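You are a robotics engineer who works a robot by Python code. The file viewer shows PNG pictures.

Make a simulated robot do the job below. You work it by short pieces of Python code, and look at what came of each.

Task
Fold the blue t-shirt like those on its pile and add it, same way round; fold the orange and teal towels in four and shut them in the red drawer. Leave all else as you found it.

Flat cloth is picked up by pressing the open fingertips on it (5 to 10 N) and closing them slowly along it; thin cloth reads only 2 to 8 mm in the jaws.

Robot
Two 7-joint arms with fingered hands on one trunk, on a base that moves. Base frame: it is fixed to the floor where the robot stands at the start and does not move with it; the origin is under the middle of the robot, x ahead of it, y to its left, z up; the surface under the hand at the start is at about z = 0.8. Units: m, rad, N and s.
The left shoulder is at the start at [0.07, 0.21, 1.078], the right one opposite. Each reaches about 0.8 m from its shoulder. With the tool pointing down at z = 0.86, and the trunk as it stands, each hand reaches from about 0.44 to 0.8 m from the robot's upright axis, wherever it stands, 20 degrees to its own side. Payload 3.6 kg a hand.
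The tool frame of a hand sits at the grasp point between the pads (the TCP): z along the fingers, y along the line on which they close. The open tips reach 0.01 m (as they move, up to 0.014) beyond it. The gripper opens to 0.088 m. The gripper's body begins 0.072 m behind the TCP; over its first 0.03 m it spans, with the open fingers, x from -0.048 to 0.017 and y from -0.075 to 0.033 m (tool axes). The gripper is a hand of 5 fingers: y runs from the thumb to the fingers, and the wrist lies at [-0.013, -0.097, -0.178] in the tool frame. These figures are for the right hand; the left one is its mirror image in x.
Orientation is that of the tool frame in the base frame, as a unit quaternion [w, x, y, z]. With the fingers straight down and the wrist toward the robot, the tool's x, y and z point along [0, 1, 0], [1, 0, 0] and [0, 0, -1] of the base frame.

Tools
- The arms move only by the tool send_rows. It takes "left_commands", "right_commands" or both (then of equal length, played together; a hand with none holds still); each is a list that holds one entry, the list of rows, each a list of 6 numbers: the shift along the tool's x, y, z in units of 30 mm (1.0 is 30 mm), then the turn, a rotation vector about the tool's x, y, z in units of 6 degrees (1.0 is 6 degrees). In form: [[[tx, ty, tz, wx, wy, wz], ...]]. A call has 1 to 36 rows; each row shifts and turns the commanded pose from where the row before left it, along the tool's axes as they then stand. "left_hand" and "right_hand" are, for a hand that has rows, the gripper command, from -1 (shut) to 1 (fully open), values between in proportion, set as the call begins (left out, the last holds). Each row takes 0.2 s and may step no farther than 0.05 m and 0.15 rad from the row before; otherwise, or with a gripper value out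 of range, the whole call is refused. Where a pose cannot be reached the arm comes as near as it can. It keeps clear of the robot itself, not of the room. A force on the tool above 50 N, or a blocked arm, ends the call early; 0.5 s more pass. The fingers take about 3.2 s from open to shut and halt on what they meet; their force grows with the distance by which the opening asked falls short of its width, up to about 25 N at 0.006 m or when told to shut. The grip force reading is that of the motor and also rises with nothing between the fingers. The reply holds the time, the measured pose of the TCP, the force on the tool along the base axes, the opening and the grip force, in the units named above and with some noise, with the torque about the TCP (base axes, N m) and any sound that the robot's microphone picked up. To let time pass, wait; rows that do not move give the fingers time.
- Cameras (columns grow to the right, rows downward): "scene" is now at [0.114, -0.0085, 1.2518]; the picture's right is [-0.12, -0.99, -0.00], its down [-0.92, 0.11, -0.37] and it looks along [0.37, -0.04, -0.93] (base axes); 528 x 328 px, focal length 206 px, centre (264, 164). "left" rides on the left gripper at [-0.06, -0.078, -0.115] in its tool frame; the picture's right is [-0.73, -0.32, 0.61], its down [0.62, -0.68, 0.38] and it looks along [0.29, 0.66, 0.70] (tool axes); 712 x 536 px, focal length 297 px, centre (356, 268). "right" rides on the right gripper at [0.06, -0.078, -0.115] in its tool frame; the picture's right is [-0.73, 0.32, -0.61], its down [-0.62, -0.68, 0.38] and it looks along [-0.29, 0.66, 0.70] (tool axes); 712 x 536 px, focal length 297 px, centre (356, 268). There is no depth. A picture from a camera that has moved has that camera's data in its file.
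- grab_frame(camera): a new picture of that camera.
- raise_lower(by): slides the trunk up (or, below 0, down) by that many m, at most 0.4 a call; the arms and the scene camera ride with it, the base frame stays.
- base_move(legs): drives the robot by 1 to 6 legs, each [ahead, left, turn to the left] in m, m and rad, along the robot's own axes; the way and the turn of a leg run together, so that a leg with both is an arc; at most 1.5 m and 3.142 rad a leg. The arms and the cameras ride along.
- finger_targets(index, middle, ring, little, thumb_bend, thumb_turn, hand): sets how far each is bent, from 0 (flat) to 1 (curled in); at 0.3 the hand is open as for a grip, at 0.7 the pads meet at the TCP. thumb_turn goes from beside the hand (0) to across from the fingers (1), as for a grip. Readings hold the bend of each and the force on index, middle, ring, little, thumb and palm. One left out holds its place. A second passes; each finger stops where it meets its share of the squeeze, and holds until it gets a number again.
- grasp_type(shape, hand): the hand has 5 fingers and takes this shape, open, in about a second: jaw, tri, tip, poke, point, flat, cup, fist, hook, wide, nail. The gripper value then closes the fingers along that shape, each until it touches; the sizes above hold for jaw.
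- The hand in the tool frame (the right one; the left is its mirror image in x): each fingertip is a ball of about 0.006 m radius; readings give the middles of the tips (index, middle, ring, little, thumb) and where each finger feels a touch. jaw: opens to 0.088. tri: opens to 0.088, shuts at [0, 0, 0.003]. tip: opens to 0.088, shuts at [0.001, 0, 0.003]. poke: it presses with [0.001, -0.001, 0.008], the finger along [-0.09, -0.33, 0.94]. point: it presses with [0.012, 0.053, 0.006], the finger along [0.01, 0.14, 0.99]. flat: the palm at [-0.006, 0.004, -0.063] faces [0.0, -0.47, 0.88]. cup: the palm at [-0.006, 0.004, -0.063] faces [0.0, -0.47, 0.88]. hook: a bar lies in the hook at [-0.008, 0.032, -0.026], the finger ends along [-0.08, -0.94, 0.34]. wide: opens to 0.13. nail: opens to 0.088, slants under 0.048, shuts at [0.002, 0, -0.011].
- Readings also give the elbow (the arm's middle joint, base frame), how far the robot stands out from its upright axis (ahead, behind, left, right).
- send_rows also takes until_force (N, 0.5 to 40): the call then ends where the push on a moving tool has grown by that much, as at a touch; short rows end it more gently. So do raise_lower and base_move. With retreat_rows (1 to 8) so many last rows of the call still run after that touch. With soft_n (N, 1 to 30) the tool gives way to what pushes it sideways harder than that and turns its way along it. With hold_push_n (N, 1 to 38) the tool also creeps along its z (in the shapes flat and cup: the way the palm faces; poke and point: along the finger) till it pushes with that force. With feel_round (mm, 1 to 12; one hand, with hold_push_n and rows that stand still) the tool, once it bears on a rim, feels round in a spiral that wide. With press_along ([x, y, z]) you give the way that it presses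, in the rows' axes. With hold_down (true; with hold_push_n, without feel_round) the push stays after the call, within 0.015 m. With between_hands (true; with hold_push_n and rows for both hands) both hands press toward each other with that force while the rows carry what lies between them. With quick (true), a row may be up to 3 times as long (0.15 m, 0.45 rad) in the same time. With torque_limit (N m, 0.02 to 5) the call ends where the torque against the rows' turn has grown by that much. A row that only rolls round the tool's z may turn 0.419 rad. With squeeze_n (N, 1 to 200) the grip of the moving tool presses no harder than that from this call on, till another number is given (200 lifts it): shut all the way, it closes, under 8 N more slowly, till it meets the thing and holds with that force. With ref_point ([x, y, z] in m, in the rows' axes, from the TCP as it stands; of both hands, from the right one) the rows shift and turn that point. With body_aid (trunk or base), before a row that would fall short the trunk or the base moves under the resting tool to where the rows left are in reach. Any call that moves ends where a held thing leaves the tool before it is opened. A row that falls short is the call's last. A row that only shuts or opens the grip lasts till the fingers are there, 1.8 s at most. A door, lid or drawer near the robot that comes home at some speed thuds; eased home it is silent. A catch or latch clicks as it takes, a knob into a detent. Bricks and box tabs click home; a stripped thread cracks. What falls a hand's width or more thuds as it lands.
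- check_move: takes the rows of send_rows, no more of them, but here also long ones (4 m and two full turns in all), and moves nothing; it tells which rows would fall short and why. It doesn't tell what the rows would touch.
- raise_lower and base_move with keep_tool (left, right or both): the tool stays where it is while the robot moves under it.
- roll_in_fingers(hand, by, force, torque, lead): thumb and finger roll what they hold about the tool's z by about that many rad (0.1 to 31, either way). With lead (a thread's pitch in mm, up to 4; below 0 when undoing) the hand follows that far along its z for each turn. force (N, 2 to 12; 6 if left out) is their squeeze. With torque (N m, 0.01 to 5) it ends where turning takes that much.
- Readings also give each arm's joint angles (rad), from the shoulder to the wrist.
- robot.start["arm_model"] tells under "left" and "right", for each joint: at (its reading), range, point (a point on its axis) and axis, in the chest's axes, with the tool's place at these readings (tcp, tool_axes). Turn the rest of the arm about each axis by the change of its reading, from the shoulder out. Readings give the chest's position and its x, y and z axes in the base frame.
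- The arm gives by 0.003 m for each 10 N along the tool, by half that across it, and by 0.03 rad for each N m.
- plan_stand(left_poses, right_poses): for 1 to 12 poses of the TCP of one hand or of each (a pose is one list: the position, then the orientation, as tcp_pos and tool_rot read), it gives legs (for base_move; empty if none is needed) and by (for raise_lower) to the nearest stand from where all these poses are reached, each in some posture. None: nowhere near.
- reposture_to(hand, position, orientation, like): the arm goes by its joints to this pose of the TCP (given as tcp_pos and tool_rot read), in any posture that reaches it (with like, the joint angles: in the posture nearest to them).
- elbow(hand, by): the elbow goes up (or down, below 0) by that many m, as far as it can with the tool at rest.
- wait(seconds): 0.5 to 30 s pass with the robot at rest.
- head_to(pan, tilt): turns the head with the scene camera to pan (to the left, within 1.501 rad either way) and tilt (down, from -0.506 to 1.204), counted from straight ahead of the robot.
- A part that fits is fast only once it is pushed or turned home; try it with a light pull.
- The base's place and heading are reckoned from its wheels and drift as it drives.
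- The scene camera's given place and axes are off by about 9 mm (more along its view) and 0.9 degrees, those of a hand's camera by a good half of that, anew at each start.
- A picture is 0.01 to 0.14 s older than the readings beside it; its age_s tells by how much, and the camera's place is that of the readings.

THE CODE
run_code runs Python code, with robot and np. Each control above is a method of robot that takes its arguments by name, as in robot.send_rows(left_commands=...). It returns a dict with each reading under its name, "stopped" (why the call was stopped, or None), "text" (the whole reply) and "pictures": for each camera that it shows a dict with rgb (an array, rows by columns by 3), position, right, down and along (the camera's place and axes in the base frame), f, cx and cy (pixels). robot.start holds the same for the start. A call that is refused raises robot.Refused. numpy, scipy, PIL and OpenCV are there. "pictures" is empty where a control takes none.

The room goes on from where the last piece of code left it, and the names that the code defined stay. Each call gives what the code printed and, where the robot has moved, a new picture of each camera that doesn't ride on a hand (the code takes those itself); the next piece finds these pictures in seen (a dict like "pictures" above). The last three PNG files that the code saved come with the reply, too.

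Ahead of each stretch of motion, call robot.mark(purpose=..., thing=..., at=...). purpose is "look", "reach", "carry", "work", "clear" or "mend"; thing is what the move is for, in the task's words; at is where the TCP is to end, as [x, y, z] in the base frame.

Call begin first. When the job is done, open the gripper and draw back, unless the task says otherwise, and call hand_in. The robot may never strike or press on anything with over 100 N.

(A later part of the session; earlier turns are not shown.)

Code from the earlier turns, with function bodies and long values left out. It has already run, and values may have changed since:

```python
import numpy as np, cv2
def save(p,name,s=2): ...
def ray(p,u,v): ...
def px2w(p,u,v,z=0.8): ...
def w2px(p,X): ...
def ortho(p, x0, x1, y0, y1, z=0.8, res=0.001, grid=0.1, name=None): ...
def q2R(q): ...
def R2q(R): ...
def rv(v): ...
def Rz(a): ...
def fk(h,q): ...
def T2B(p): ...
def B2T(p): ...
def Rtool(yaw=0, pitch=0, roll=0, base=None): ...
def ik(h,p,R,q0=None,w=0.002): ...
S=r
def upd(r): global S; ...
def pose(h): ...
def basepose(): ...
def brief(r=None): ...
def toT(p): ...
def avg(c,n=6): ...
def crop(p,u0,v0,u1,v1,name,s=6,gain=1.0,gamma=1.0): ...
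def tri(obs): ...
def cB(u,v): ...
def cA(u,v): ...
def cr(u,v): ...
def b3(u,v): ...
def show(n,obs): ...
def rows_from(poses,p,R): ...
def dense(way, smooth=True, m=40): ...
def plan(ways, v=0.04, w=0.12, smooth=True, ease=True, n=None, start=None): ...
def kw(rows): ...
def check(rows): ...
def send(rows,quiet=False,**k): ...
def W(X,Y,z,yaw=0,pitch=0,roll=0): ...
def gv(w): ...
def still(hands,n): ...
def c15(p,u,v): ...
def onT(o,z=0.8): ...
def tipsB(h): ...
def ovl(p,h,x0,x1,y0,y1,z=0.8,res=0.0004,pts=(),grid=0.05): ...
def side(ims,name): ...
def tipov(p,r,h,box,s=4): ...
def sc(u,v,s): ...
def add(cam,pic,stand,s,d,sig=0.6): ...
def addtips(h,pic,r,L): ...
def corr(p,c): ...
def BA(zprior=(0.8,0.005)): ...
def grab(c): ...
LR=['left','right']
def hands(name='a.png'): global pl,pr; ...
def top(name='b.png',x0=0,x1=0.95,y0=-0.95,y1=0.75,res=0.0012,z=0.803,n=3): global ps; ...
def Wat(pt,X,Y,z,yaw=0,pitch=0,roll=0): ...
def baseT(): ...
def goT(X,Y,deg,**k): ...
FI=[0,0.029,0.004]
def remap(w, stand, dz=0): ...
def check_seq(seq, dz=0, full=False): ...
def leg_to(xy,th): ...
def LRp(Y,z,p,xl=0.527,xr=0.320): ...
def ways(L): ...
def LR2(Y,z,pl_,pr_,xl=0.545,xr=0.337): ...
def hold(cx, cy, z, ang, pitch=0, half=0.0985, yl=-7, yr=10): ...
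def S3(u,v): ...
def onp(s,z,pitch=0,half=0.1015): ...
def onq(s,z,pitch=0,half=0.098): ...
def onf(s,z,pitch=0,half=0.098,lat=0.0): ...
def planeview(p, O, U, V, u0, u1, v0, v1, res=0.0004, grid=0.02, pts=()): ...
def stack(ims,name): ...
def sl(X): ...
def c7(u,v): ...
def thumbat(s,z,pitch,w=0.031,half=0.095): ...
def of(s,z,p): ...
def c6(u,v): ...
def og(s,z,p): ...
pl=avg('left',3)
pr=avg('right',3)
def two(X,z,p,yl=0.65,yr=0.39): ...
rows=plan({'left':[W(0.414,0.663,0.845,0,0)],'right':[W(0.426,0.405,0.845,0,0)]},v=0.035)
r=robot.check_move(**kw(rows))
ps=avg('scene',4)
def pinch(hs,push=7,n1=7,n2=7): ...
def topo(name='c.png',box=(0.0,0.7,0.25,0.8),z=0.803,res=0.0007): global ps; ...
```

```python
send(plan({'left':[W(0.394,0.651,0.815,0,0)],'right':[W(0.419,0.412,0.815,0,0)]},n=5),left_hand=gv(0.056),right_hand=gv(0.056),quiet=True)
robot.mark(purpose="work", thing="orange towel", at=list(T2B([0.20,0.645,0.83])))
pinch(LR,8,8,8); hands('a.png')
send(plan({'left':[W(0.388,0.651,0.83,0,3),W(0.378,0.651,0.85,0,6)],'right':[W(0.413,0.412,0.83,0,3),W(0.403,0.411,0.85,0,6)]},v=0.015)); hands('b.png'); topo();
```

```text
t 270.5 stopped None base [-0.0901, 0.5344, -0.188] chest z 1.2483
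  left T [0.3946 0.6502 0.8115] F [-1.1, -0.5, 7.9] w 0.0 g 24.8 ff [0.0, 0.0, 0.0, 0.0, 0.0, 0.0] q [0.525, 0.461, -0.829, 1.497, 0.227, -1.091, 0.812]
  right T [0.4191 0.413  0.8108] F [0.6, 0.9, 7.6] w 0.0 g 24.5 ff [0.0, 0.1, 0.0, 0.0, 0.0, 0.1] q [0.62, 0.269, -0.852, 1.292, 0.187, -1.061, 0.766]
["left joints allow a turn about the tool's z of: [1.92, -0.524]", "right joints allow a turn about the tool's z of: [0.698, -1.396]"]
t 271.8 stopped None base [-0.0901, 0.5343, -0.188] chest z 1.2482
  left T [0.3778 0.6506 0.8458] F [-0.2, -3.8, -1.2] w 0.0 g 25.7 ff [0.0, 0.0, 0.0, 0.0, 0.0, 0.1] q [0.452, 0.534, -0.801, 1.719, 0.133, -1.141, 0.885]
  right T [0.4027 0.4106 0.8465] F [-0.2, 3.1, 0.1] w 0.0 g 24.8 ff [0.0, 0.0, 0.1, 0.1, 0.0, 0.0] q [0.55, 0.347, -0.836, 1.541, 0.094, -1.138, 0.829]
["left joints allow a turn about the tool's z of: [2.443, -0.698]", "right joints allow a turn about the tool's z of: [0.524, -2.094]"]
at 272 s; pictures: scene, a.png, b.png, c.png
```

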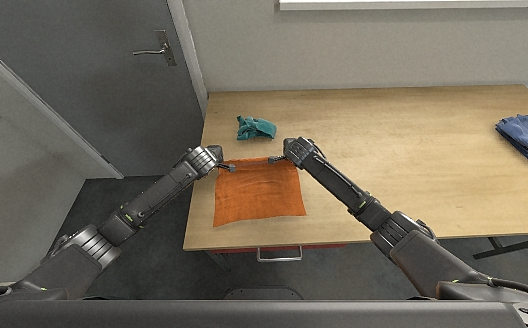

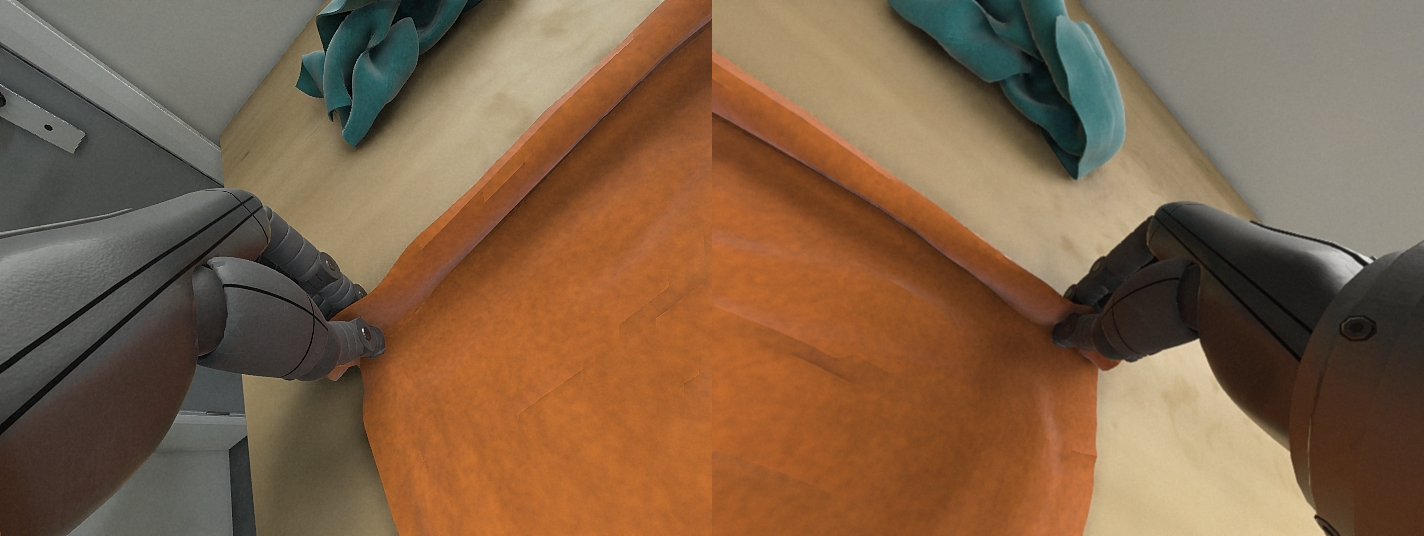

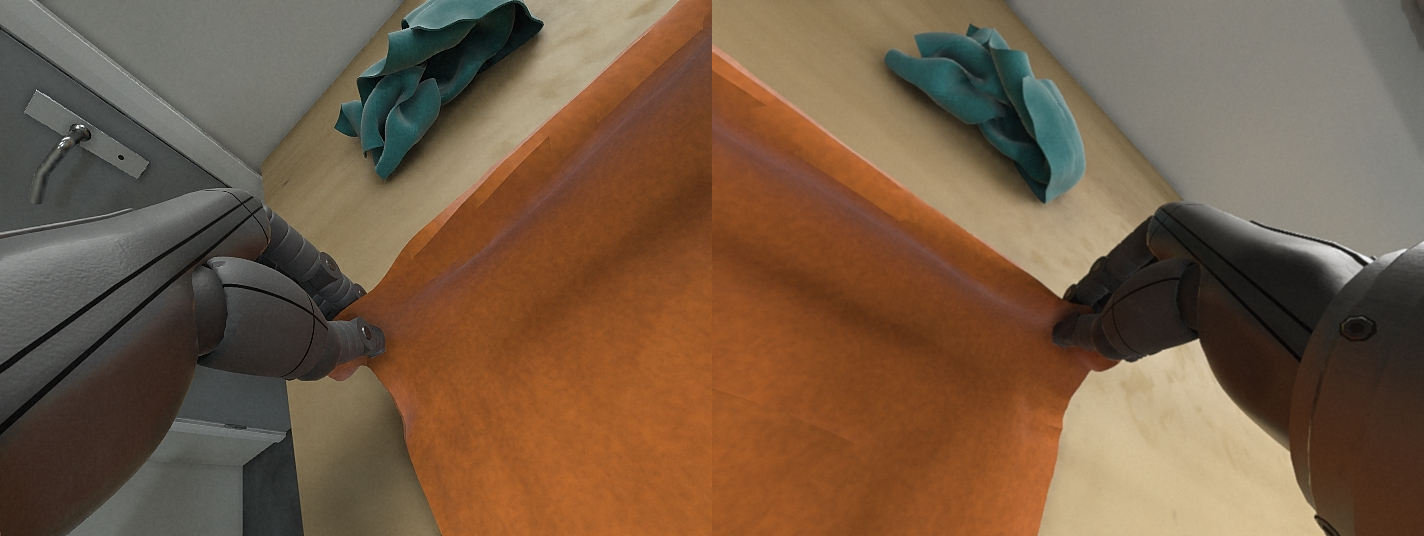

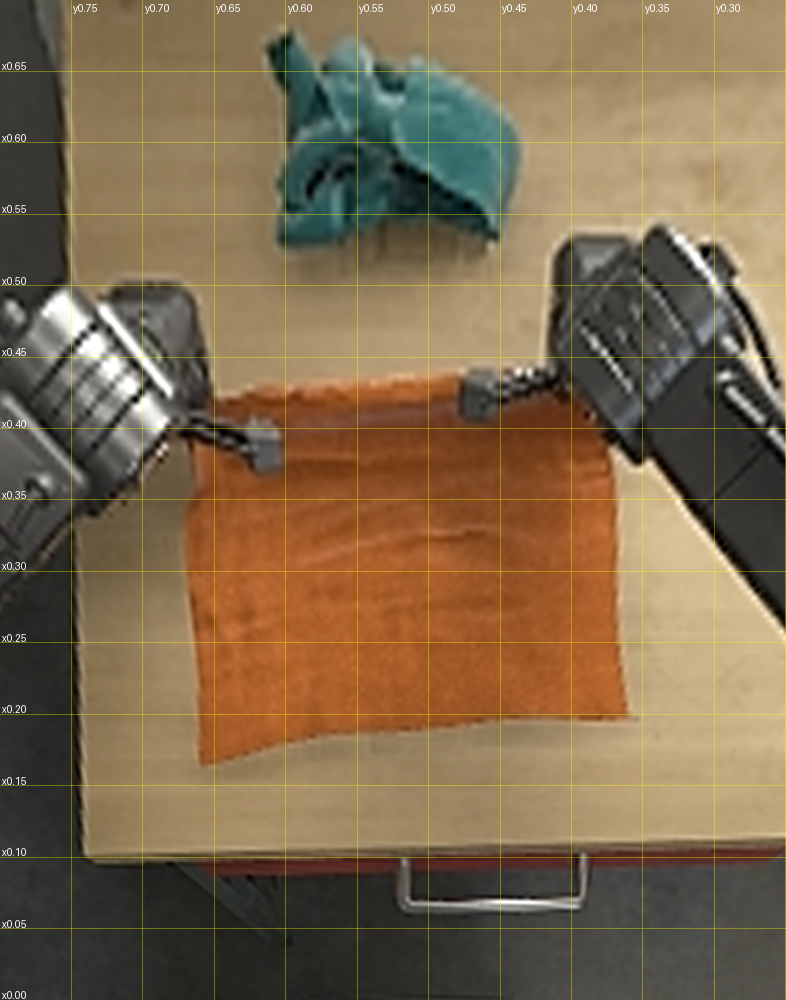

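```python
Lw=[W(0.355,0.647,0.868,3,12),W(0.318,0.645,0.876,3,20),W(0.272,0.642,0.860,3,29),W(0.245,0.640,0.828,3,36)]
Rw=[W(0.381,0.410,0.868,3,12),W(0.344,0.408,0.876,3,20),W(0.298,0.405,0.860,3,29),W(0.271,0.403,0.828,3,36)]
rows=plan({'left':Lw,'right':Rw},v=0.018,w=0.1)
r=robot.check_move(**kw(rows)); print(len(rows['left']),r['text'].split('\n')[0])
if 'every row is in reach' in r['text']:
    send(rows); hands('a.png'); topo()
```

```text
11 every row is in reach
t 274.5 stopped None base [-0.0901, 0.5344, -0.188] chest z 1.2473
  left T [0.2447 0.6407 0.8282] F [0.9, -2.0, -1.7] w 0.0 g 25.3 ff [0.0, 0.0, 0.1, 0.0, 0.0, 0.0] q [-0.091, 0.6, -0.895, 1.979, -1.014, -1.03, 1.546]
  right T [0.2718 0.4023 0.8284] F [-0.7, 2.6, 0.8] w 0.0 g 24.9 ff [0.0, 0.1, 0.1, 0.0, 0.0, 0.1] q [-0.047, 0.517, -0.826, 1.902, -0.944, -0.808, 1.415]
["left joints allow a turn about the tool's z of: [4.538, -1.222]", "right joints allow a turn about the tool's z of: [1.396, -2.094]"]
at 275 s; pictures: scene, a.png, c.png
```

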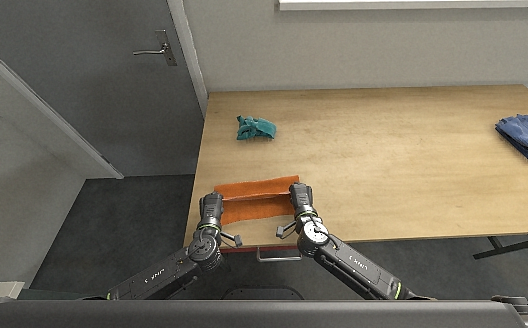

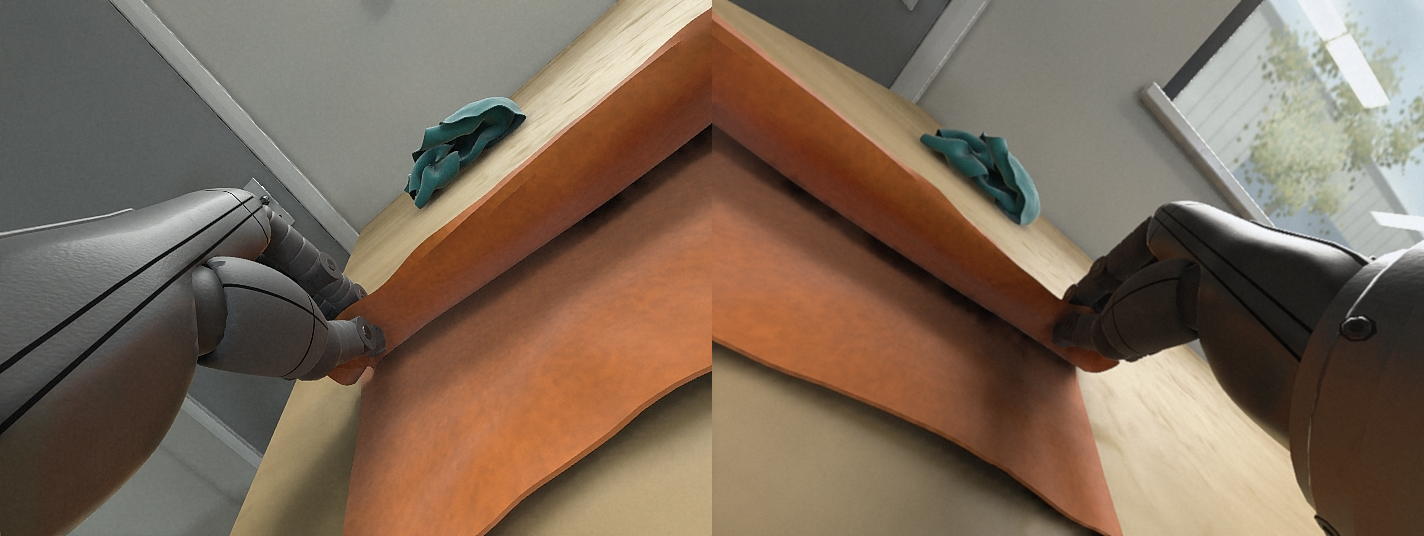

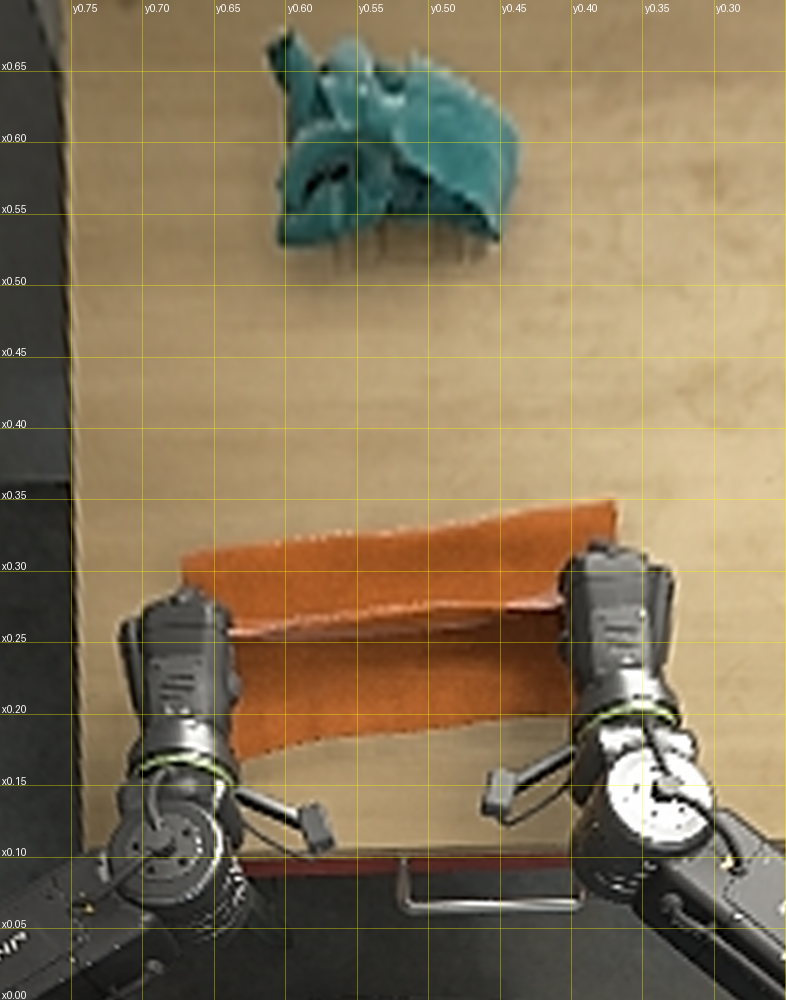

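```python
send(plan({'left':[W(0.240,0.640,0.836,3,20)],'right':[W(0.266,0.403,0.836,3,20)]},n=9),left_hand=gv(0.046),right_hand=gv(0.046)); hands('a.png'); topo(box=(0.05,0.45,0.28,0.75),res=0.0005,z=0.806);
```

```text
t 276.8 stopped None base [-0.0901, 0.5344, -0.188] chest z 1.2473
  left T [0.2402 0.6401 0.8356] F [0.6, 0.5, -0.7] w 0.0449 g 0.2 ff [0.1, 0.0, 0.0, 0.0, 0.0, 0.0] q [0.002, 0.634, -0.873, 2.117, -0.536, -1.175, 1.244]
  right T [0.2657 0.4022 0.836 ] F [-0.4, -0.5, 0.3] w 0.0464 g 0.0 ff [0.0, 0.1, 0.0, 0.1, 0.0, 0.0] q [0.087, 0.567, -0.862, 2.03, -0.414, -1.04, 1.089]
["left joints allow a turn about the tool's z of: [4.887, -0.873]", "right joints allow a turn about the tool's z of: [1.047, -1.571]"]
at 277 s; pictures: scene, a.png, c.png
```

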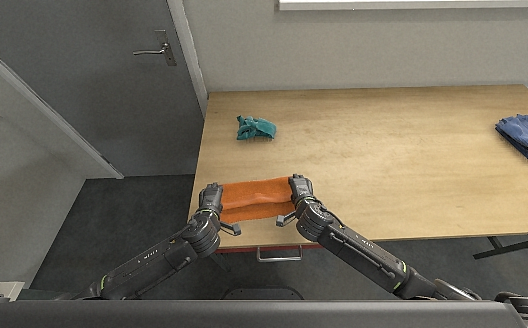

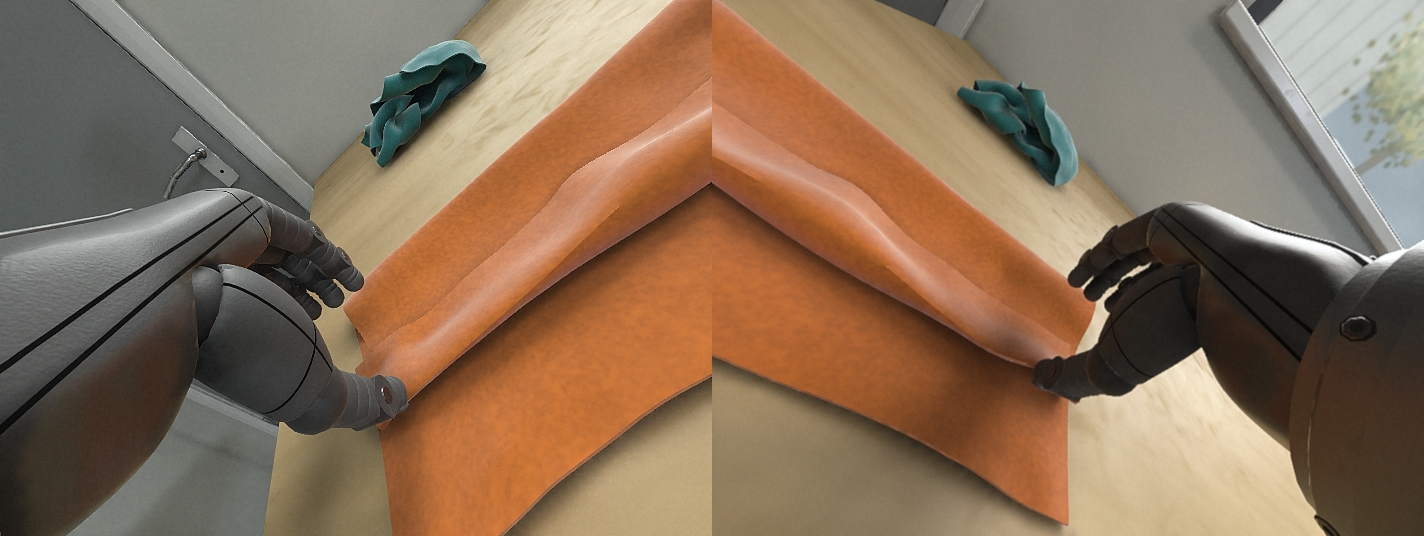

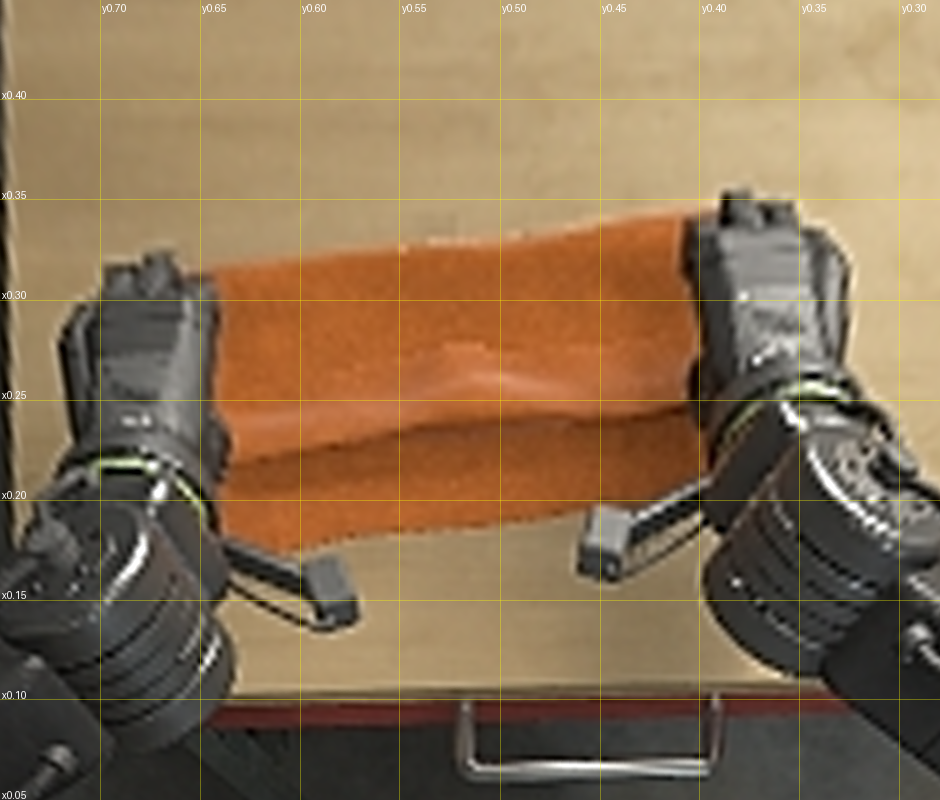

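```python
prof=[(0.0,0.842,0),(0.004,0.817,-16),(-0.035,0.8145,-18),(-0.08,0.8145,-18),(-0.118,0.816,-20),(-0.128,0.845,-20)]
rows=plan({'left':[Wat(FI,0.286+d,0.612+0.06*d,z,-5,p) for d,z,p in prof],'right':[Wat(FI,0.308+d,0.428+0.06*d,z,12,p) for d,z,p in prof]},v=0.016)
r=robot.check_move(**kw(rows)); print(len(rows['left']),r['text'].split('\n')[0])
if 'every row is in reach' in r['text']:
    send(rows); hands('a.png'); topo(box=(0.05,0.45,0.28,0.75),res=0.0005,z=0.806)
```

```text
17 every row is in reach
t 281.0 stopped None base [-0.0901, 0.5344, -0.188] chest z 1.2474
  left T [0.1315 0.6069 0.8591] F [-0.1, -0.1, -0.9] w 0.0449 g 0.1 ff [0.1, 0.1, 0.0, 0.0, 0.1, 0.1] q [1.087, 0.757, -1.848, 2.321, 0.586, -1.41, 1.665]
  right T [0.1537 0.4147 0.8577] F [0.1, 0.1, 0.5] w 0.0464 g 0.1 ff [0.0, 0.0, 0.0, 0.1, 0.0, 0.0] q [0.929, 0.75, -1.616, 2.232, 0.607, -1.408, 1.319]
["left joints allow a turn about the tool's z of: [1.047, -1.745]", "right joints allow a turn about the tool's z of: [1.92, -2.967]"]
at 281 s; pictures: scene, a.png, c.png
```

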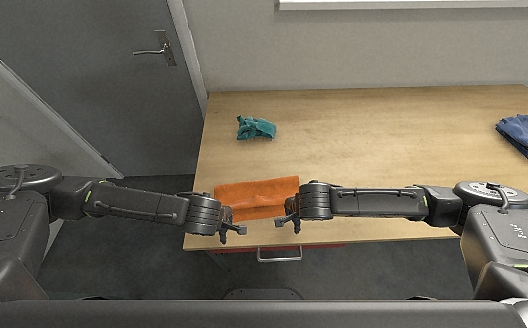

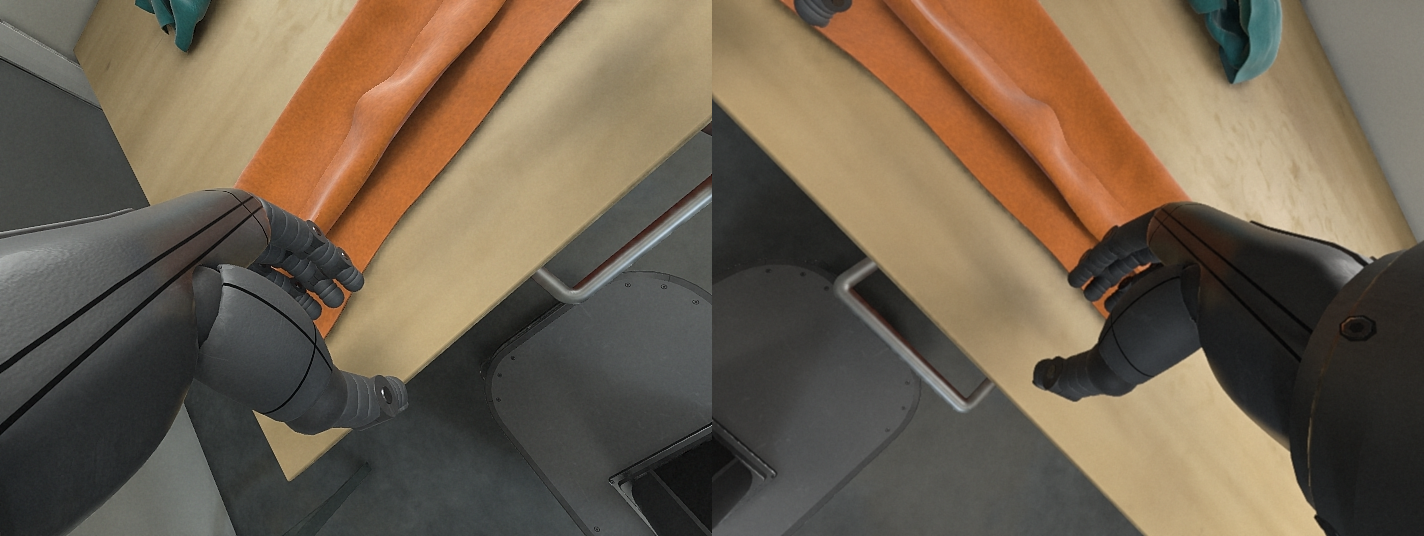

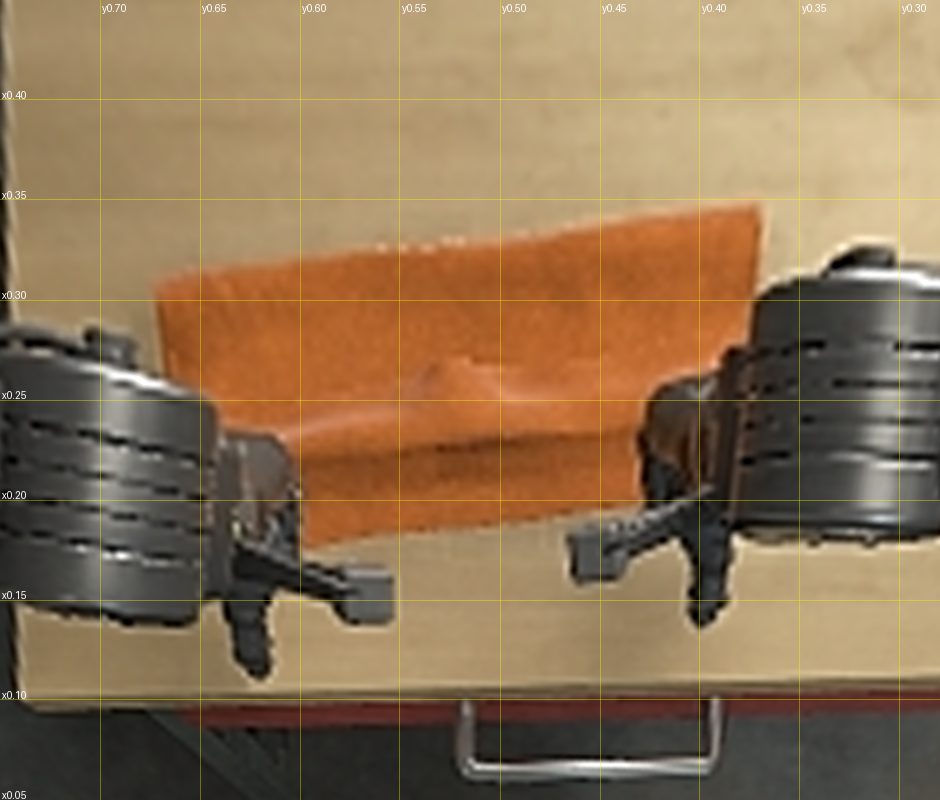

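```python
def enh(p,g=1.0,gm=1.0,sh=1.5):
    q=dict(p); a=np.asarray(p['rgb'],float); b=cv2.GaussianBlur(a,(0,0),4); q['rgb']=np.clip(255*np.clip((a+sh*(a-b))*g/255,0,1)**gm,0,255); return q
pl=avg('left',3); pr=avg('right',3)
stack([ovl(enh(p),None,0.13,0.37,0.33,0.70,z=0.805,res=0.0004,grid=0.02) for p in (pl,pr)],'a.png')
```

```text
at 281 s; pictures: a.png
```

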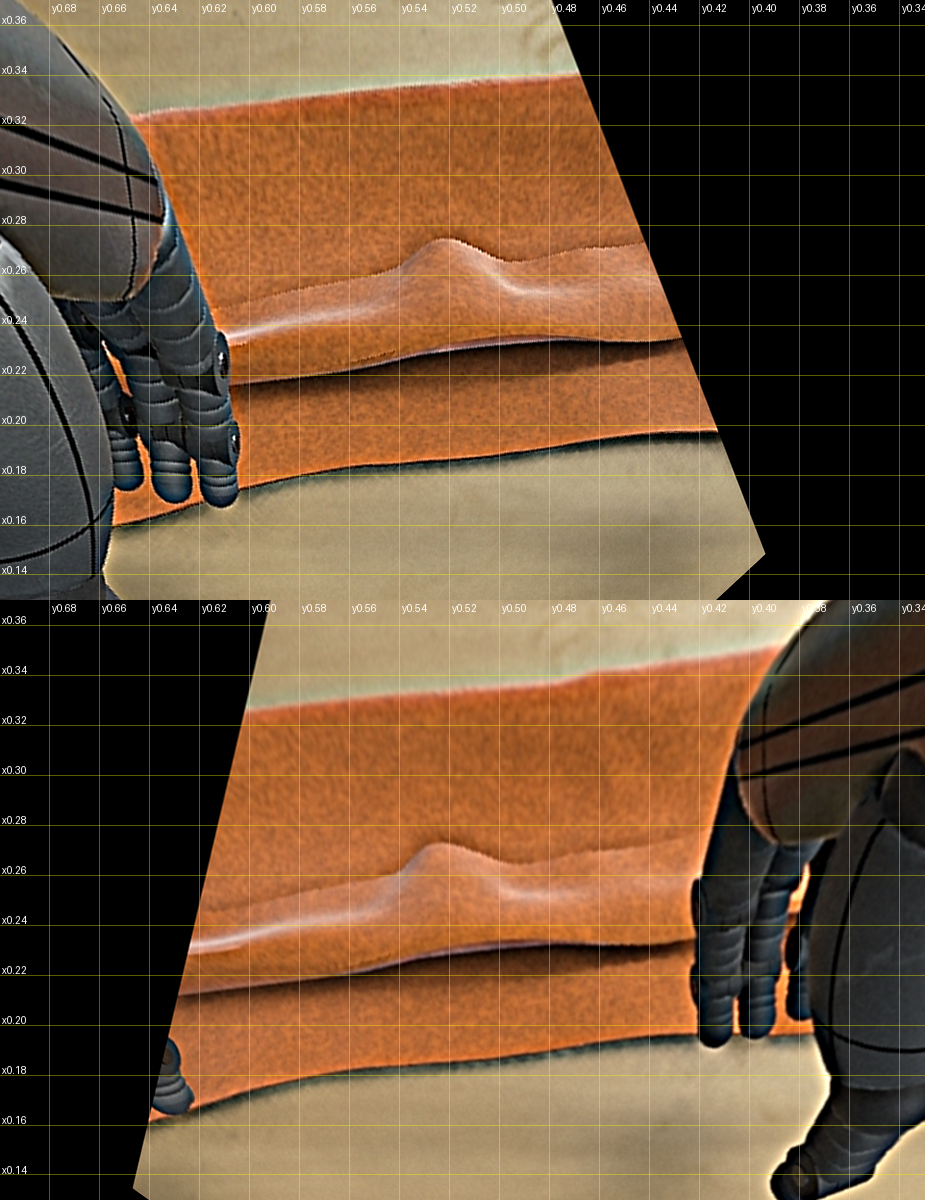

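```python
brief()
hands('h.png')
topo('t.png',(0.05,0.9,0.1,0.8),0.8,0.001)
```

```text
t 281.0 stopped None base [-0.0901, 0.5344, -0.188] chest z 1.2474
  left T [0.1315 0.6069 0.8591] F [-0.1, -0.1, -0.9] w 0.0449 g 0.1 ff [0.1, 0.1, 0.0, 0.0, 0.1, 0.1] q [1.087, 0.757, -1.848, 2.321, 0.586, -1.41, 1.665]
  right T [0.1537 0.4147 0.8577] F [0.1, 0.1, 0.5] w 0.0464 g 0.1 ff [0.0, 0.0, 0.0, 0.1, 0.0, 0.0] q [0.929, 0.75, -1.616, 2.232, 0.607, -1.408, 1.319]
at 281 s; pictures: h.png, t.png
```

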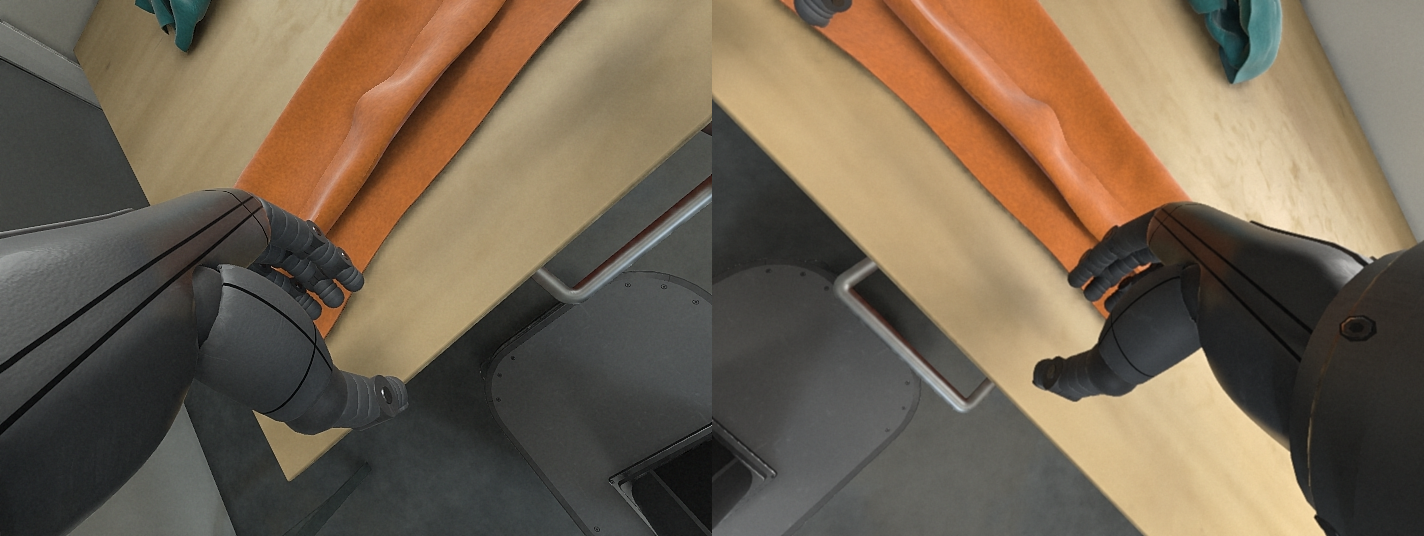

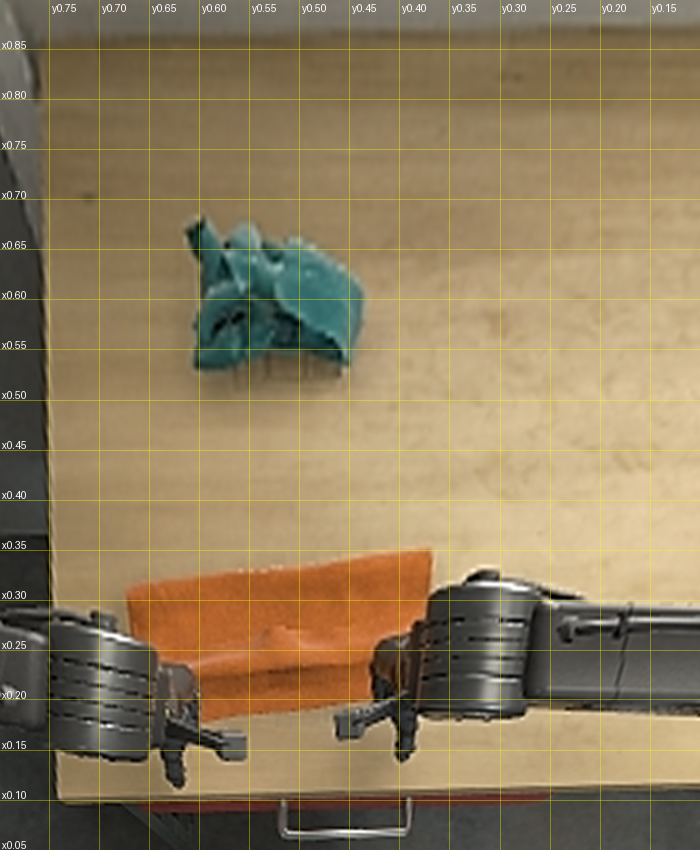

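```python
pl=avg('left',4); pr=avg('right',4)
a=ovl(enh(pl),None,0.1,0.4,0.33,0.72,z=0.808,res=0.0005)
b=ovl(enh(pr),None,0.1,0.4,0.33,0.72,z=0.808,res=0.0005)
side([a,b],'o.png')
crop(pl,500,150,712,330,'a.png',s=4); crop(pr,100,240,300,430,'b.png',s=4)
```

```text
at 281 s; pictures: o.png, a.png, b.png
```

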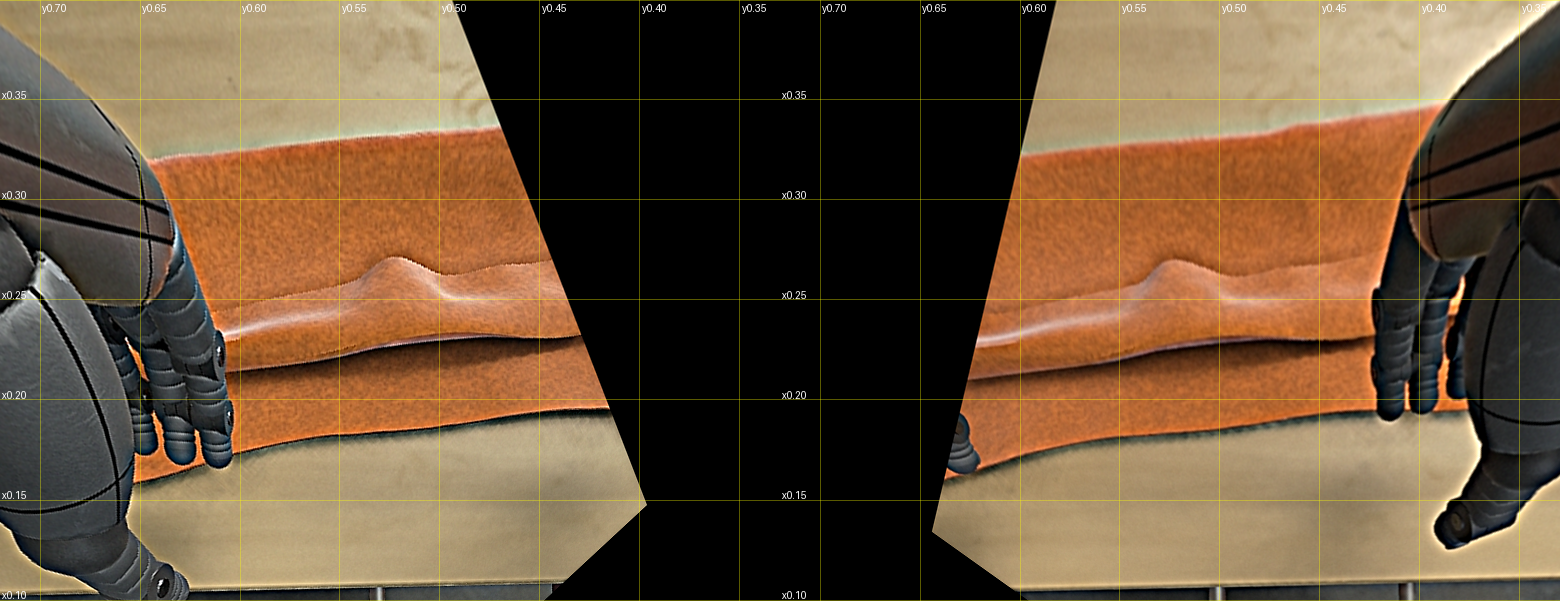

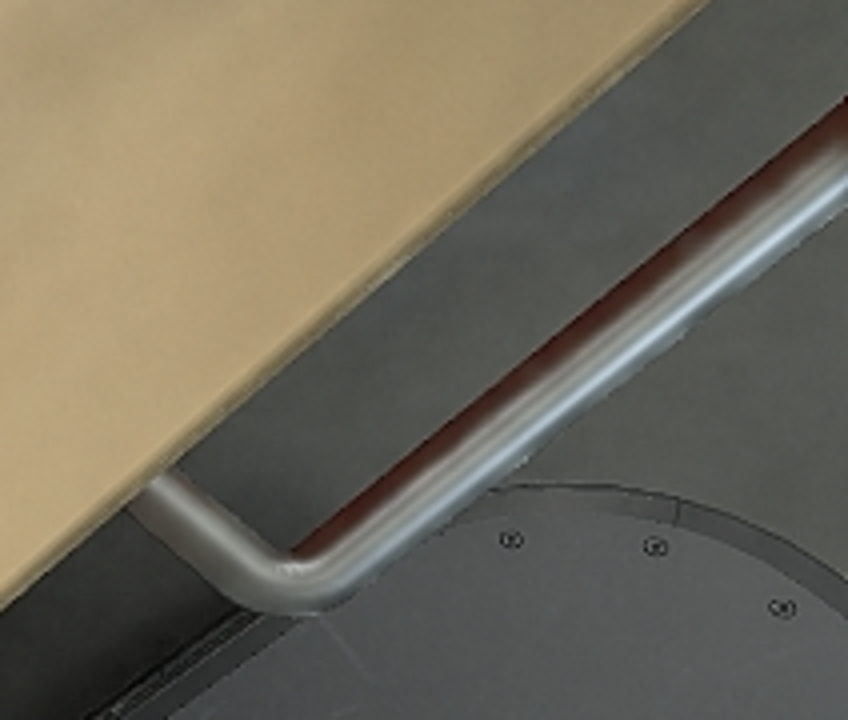

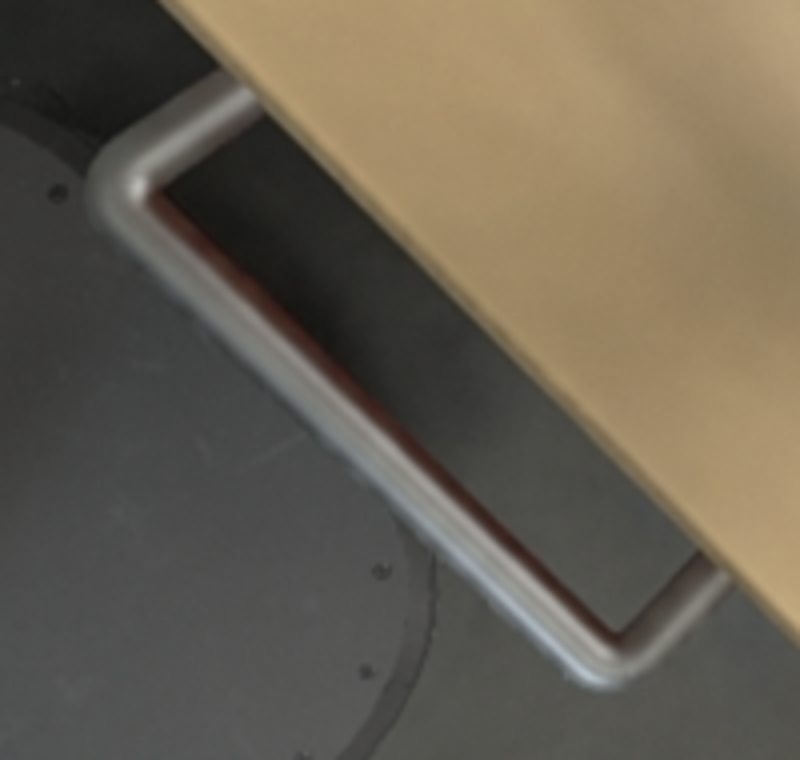

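```python
hl=show('handle L',[(pl,500+290/4-.5,150+578/4-.5),(pr,100+122/4-.5,240+192/4-.5)])
print(onT((pr,100+610/4-.5,240+660/4-.5),hl[2]))
for z in [0.802,0.808,0.815,0.822]:
    print(z,onT((pl,362,97),z),onT((pr,1046-712,103),z))
ims=[]
for z in [0.803,0.815]:
    ims.append(side([ovl(enh(pl),None,0.14,0.36,0.42,0.66,z=z,res=0.0005),ovl(enh(pr),None,0.14,0.36,0.42,0.66,z=z,res=0.0005)],'o%d.png'%int(z*1000)))
```

```text
handle L [0.082 0.515 0.719] [0.0009, 0.0009]
[0.084  0.3816 0.7193]
0.802 [0.2764 0.52   0.802 ] [0.2743 0.5317 0.802 ]
0.808 [0.2705 0.5212 0.808 ] [0.269  0.5297 0.808 ]
0.815 [0.2636 0.5226 0.815 ] [0.2628 0.5273 0.815 ]
0.822 [0.2567 0.524  0.822 ] [0.2566 0.525  0.822 ]
at 281 s; pictures: o803.png, o815.png
```

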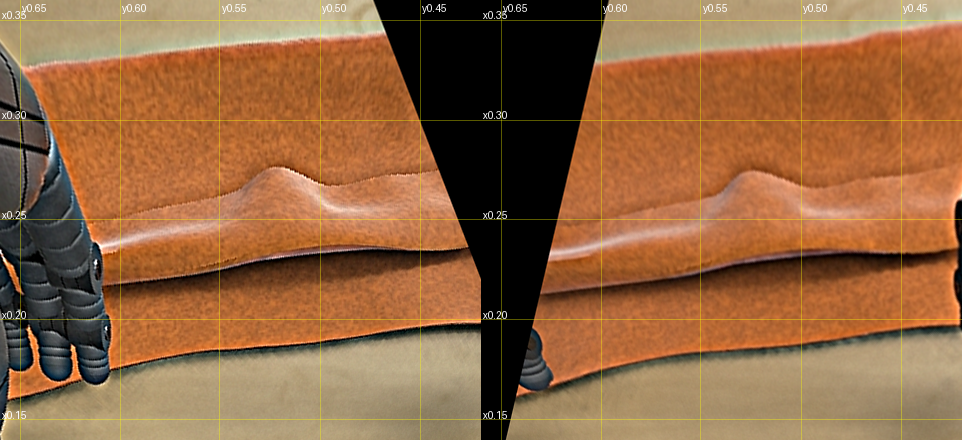

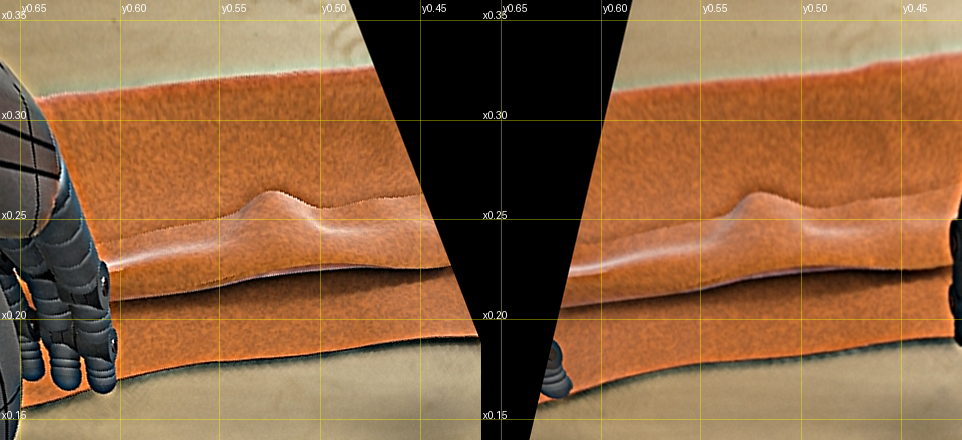

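```python
T14=[0,-0.014,0.003]
seq=[{'left':Wat(T14,0.19,0.617,0.85,3,-8),'right':Wat(T14,0.215,0.418,0.85,11,-8)},
     {'left':Wat(T14,0.236,0.62,0.826,3,1),'right':Wat(T14,0.264,0.42,0.826,11,1)}]
rows=plan(ways(seq),v=0.03,w=0.1)
print(len(rows['left'])); r=check(rows)
```

```text
6
every row is in reach
left fingertips at the last pose, as now bent (base frame): [[0.378, 0.562, 0.825], [0.38, 0.576, 0.826], [0.381, 0.59, 0.829], [0.384, 0.602, 0.839], [0.32, 0.574, 0.825]]
right fingertips at the last pose, as now bent (base frame): [[0.373, 0.377, 0.827], [0.374, 0.363, 0.827], [0.374, 0.349, 0.83], [0.376, 0.336, 0.84], [0.314, 0.371, 0.826]]
at 281 s; pictures: scene
```

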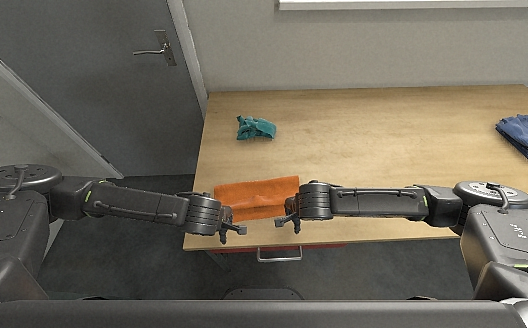

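```python
robot.mark(purpose='reach',thing='orange towel',at=[float(x) for x in seq[-1]['left'][0]])
send(rows,left_hand=gv(0.014),right_hand=gv(0.014))
hands('h.png')
side([ovl(enh(pl),'left',0.14,0.36,0.48,0.72,z=0.807,res=0.0004),ovl(enh(pr),'right',0.16,0.38,0.32,0.56,z=0.807,res=0.0004)],'o.png')
print(S['left_fingertips'],S['right_fingertips'])
```

```text
t 283.0 stopped None base [-0.0901, 0.5344, -0.188] chest z 1.2481
  left T [0.2506 0.6211 0.829 ] F [0.3, 0.7, -0.7] w 0.014 g 0.2 ff [0.0, 0.0, 0.0, 0.0, 0.0, 0.0] q [1.197, 0.668, -2.033, 2.054, 0.248, -1.302, 1.918]
  right T [0.278  0.4225 0.8298] F [-1.0, -0.7, 1.2] w 0.0129 g 0.0 ff [0.0, 0.1, 0.0, 0.0, 0.0, 0.1] q [0.969, 0.679, -1.684, 1.932, 0.258, -1.108, 1.405]
["left joints allow a turn about the tool's z of: [1.396, -1.047]", "right joints allow a turn about the tool's z of: [0.349, -1.047]"]
[[-0.0052, 0.013, 0.0033], [0.0096, 0.0134, 0.0022], [0.0227, 0.013, 0.0009], [0.0363, 0.015, -0.0098], [0.0005, -0.0145, 0.0018]] [[0.0051, 0.0132, 0.0037], [-0.0093, 0.0128, 0.0035], [-0.0236, 0.0146, -0.0001], [-0.0367, 0.015, -0.0102], [0.0008, -0.0132, 0.0014]]
at 283 s; pictures: scene, h.png, o.png
```

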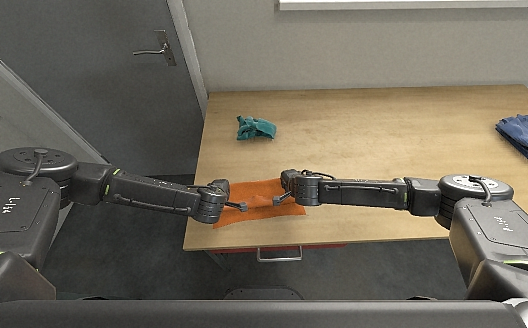

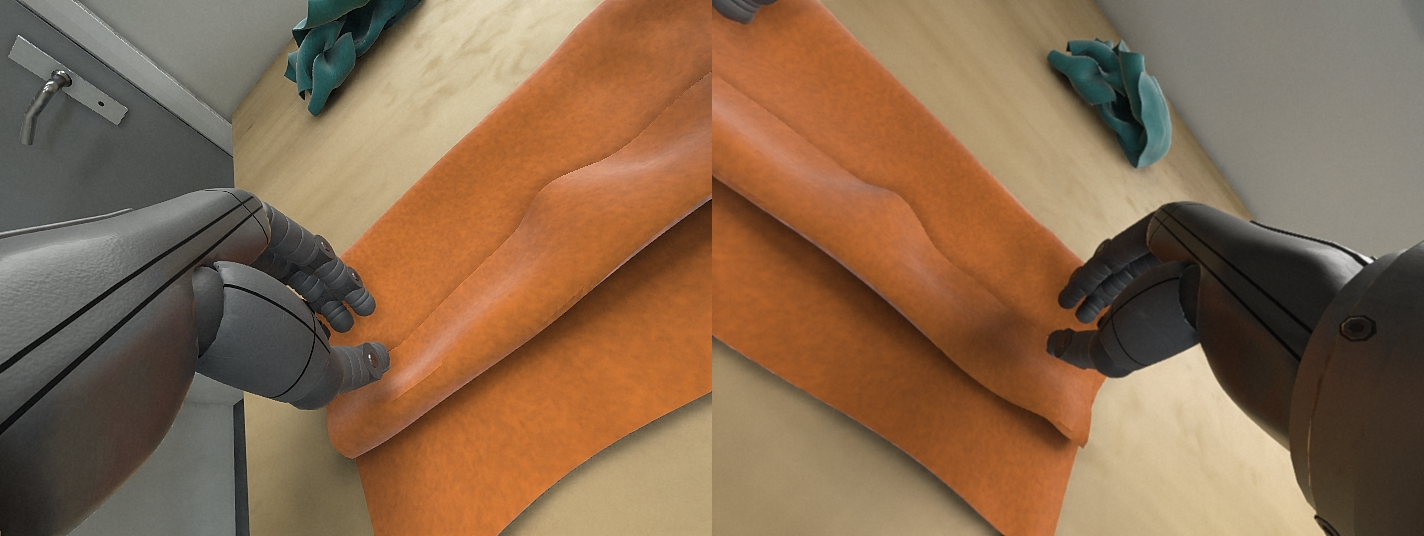

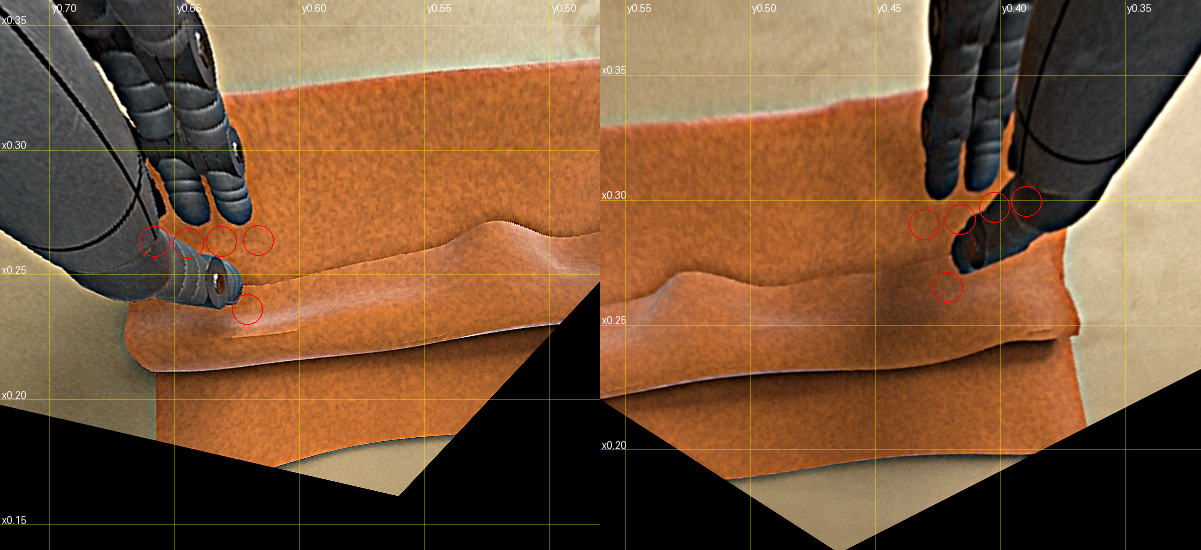

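```python
robot.mark(purpose='work',thing='orange towel',at=[float(x) for x in W(0.212,0.619,0.812)[0]])
rows=plan({'left':[W(0.251,0.621,0.8155,3,2.5)],'right':[W(0.279,0.4225,0.8155,11,3)]},n=2)
rows={h:rows[h]+[[0.]*6]*4 for h in rows}
send({h:rows[h][:2] for h in rows},quiet=True)
send(still(LR,4),hold_push_n=4)
hands('h.png')
```

```text
t 285.2 stopped None base [-0.0901, 0.5344, -0.188] chest z 1.2483
  left T [0.2508 0.6203 0.8124] F [-0.8, 1.0, 6.7] w 0.0148 g 0.0 ff [0.0, 0.0, 0.0, 0.0, 0.1, 0.1] q [1.15, 0.651, -2.039, 2.005, 0.183, -1.286, 1.941]
  right T [0.2788 0.4227 0.813 ] F [-0.1, -0.4, 1.3] w 0.0144 g 0.0 ff [0.0, 0.1, 0.0, 0.0, 0.0, 0.0] q [0.918, 0.668, -1.688, 1.888, 0.161, -1.07, 1.442]
["left joints allow a turn about the tool's z of: [6.283, -0.175]", "right joints allow a turn about the tool's z of: [0.349, -1.222]"]
at 285 s; pictures: scene, h.png
```

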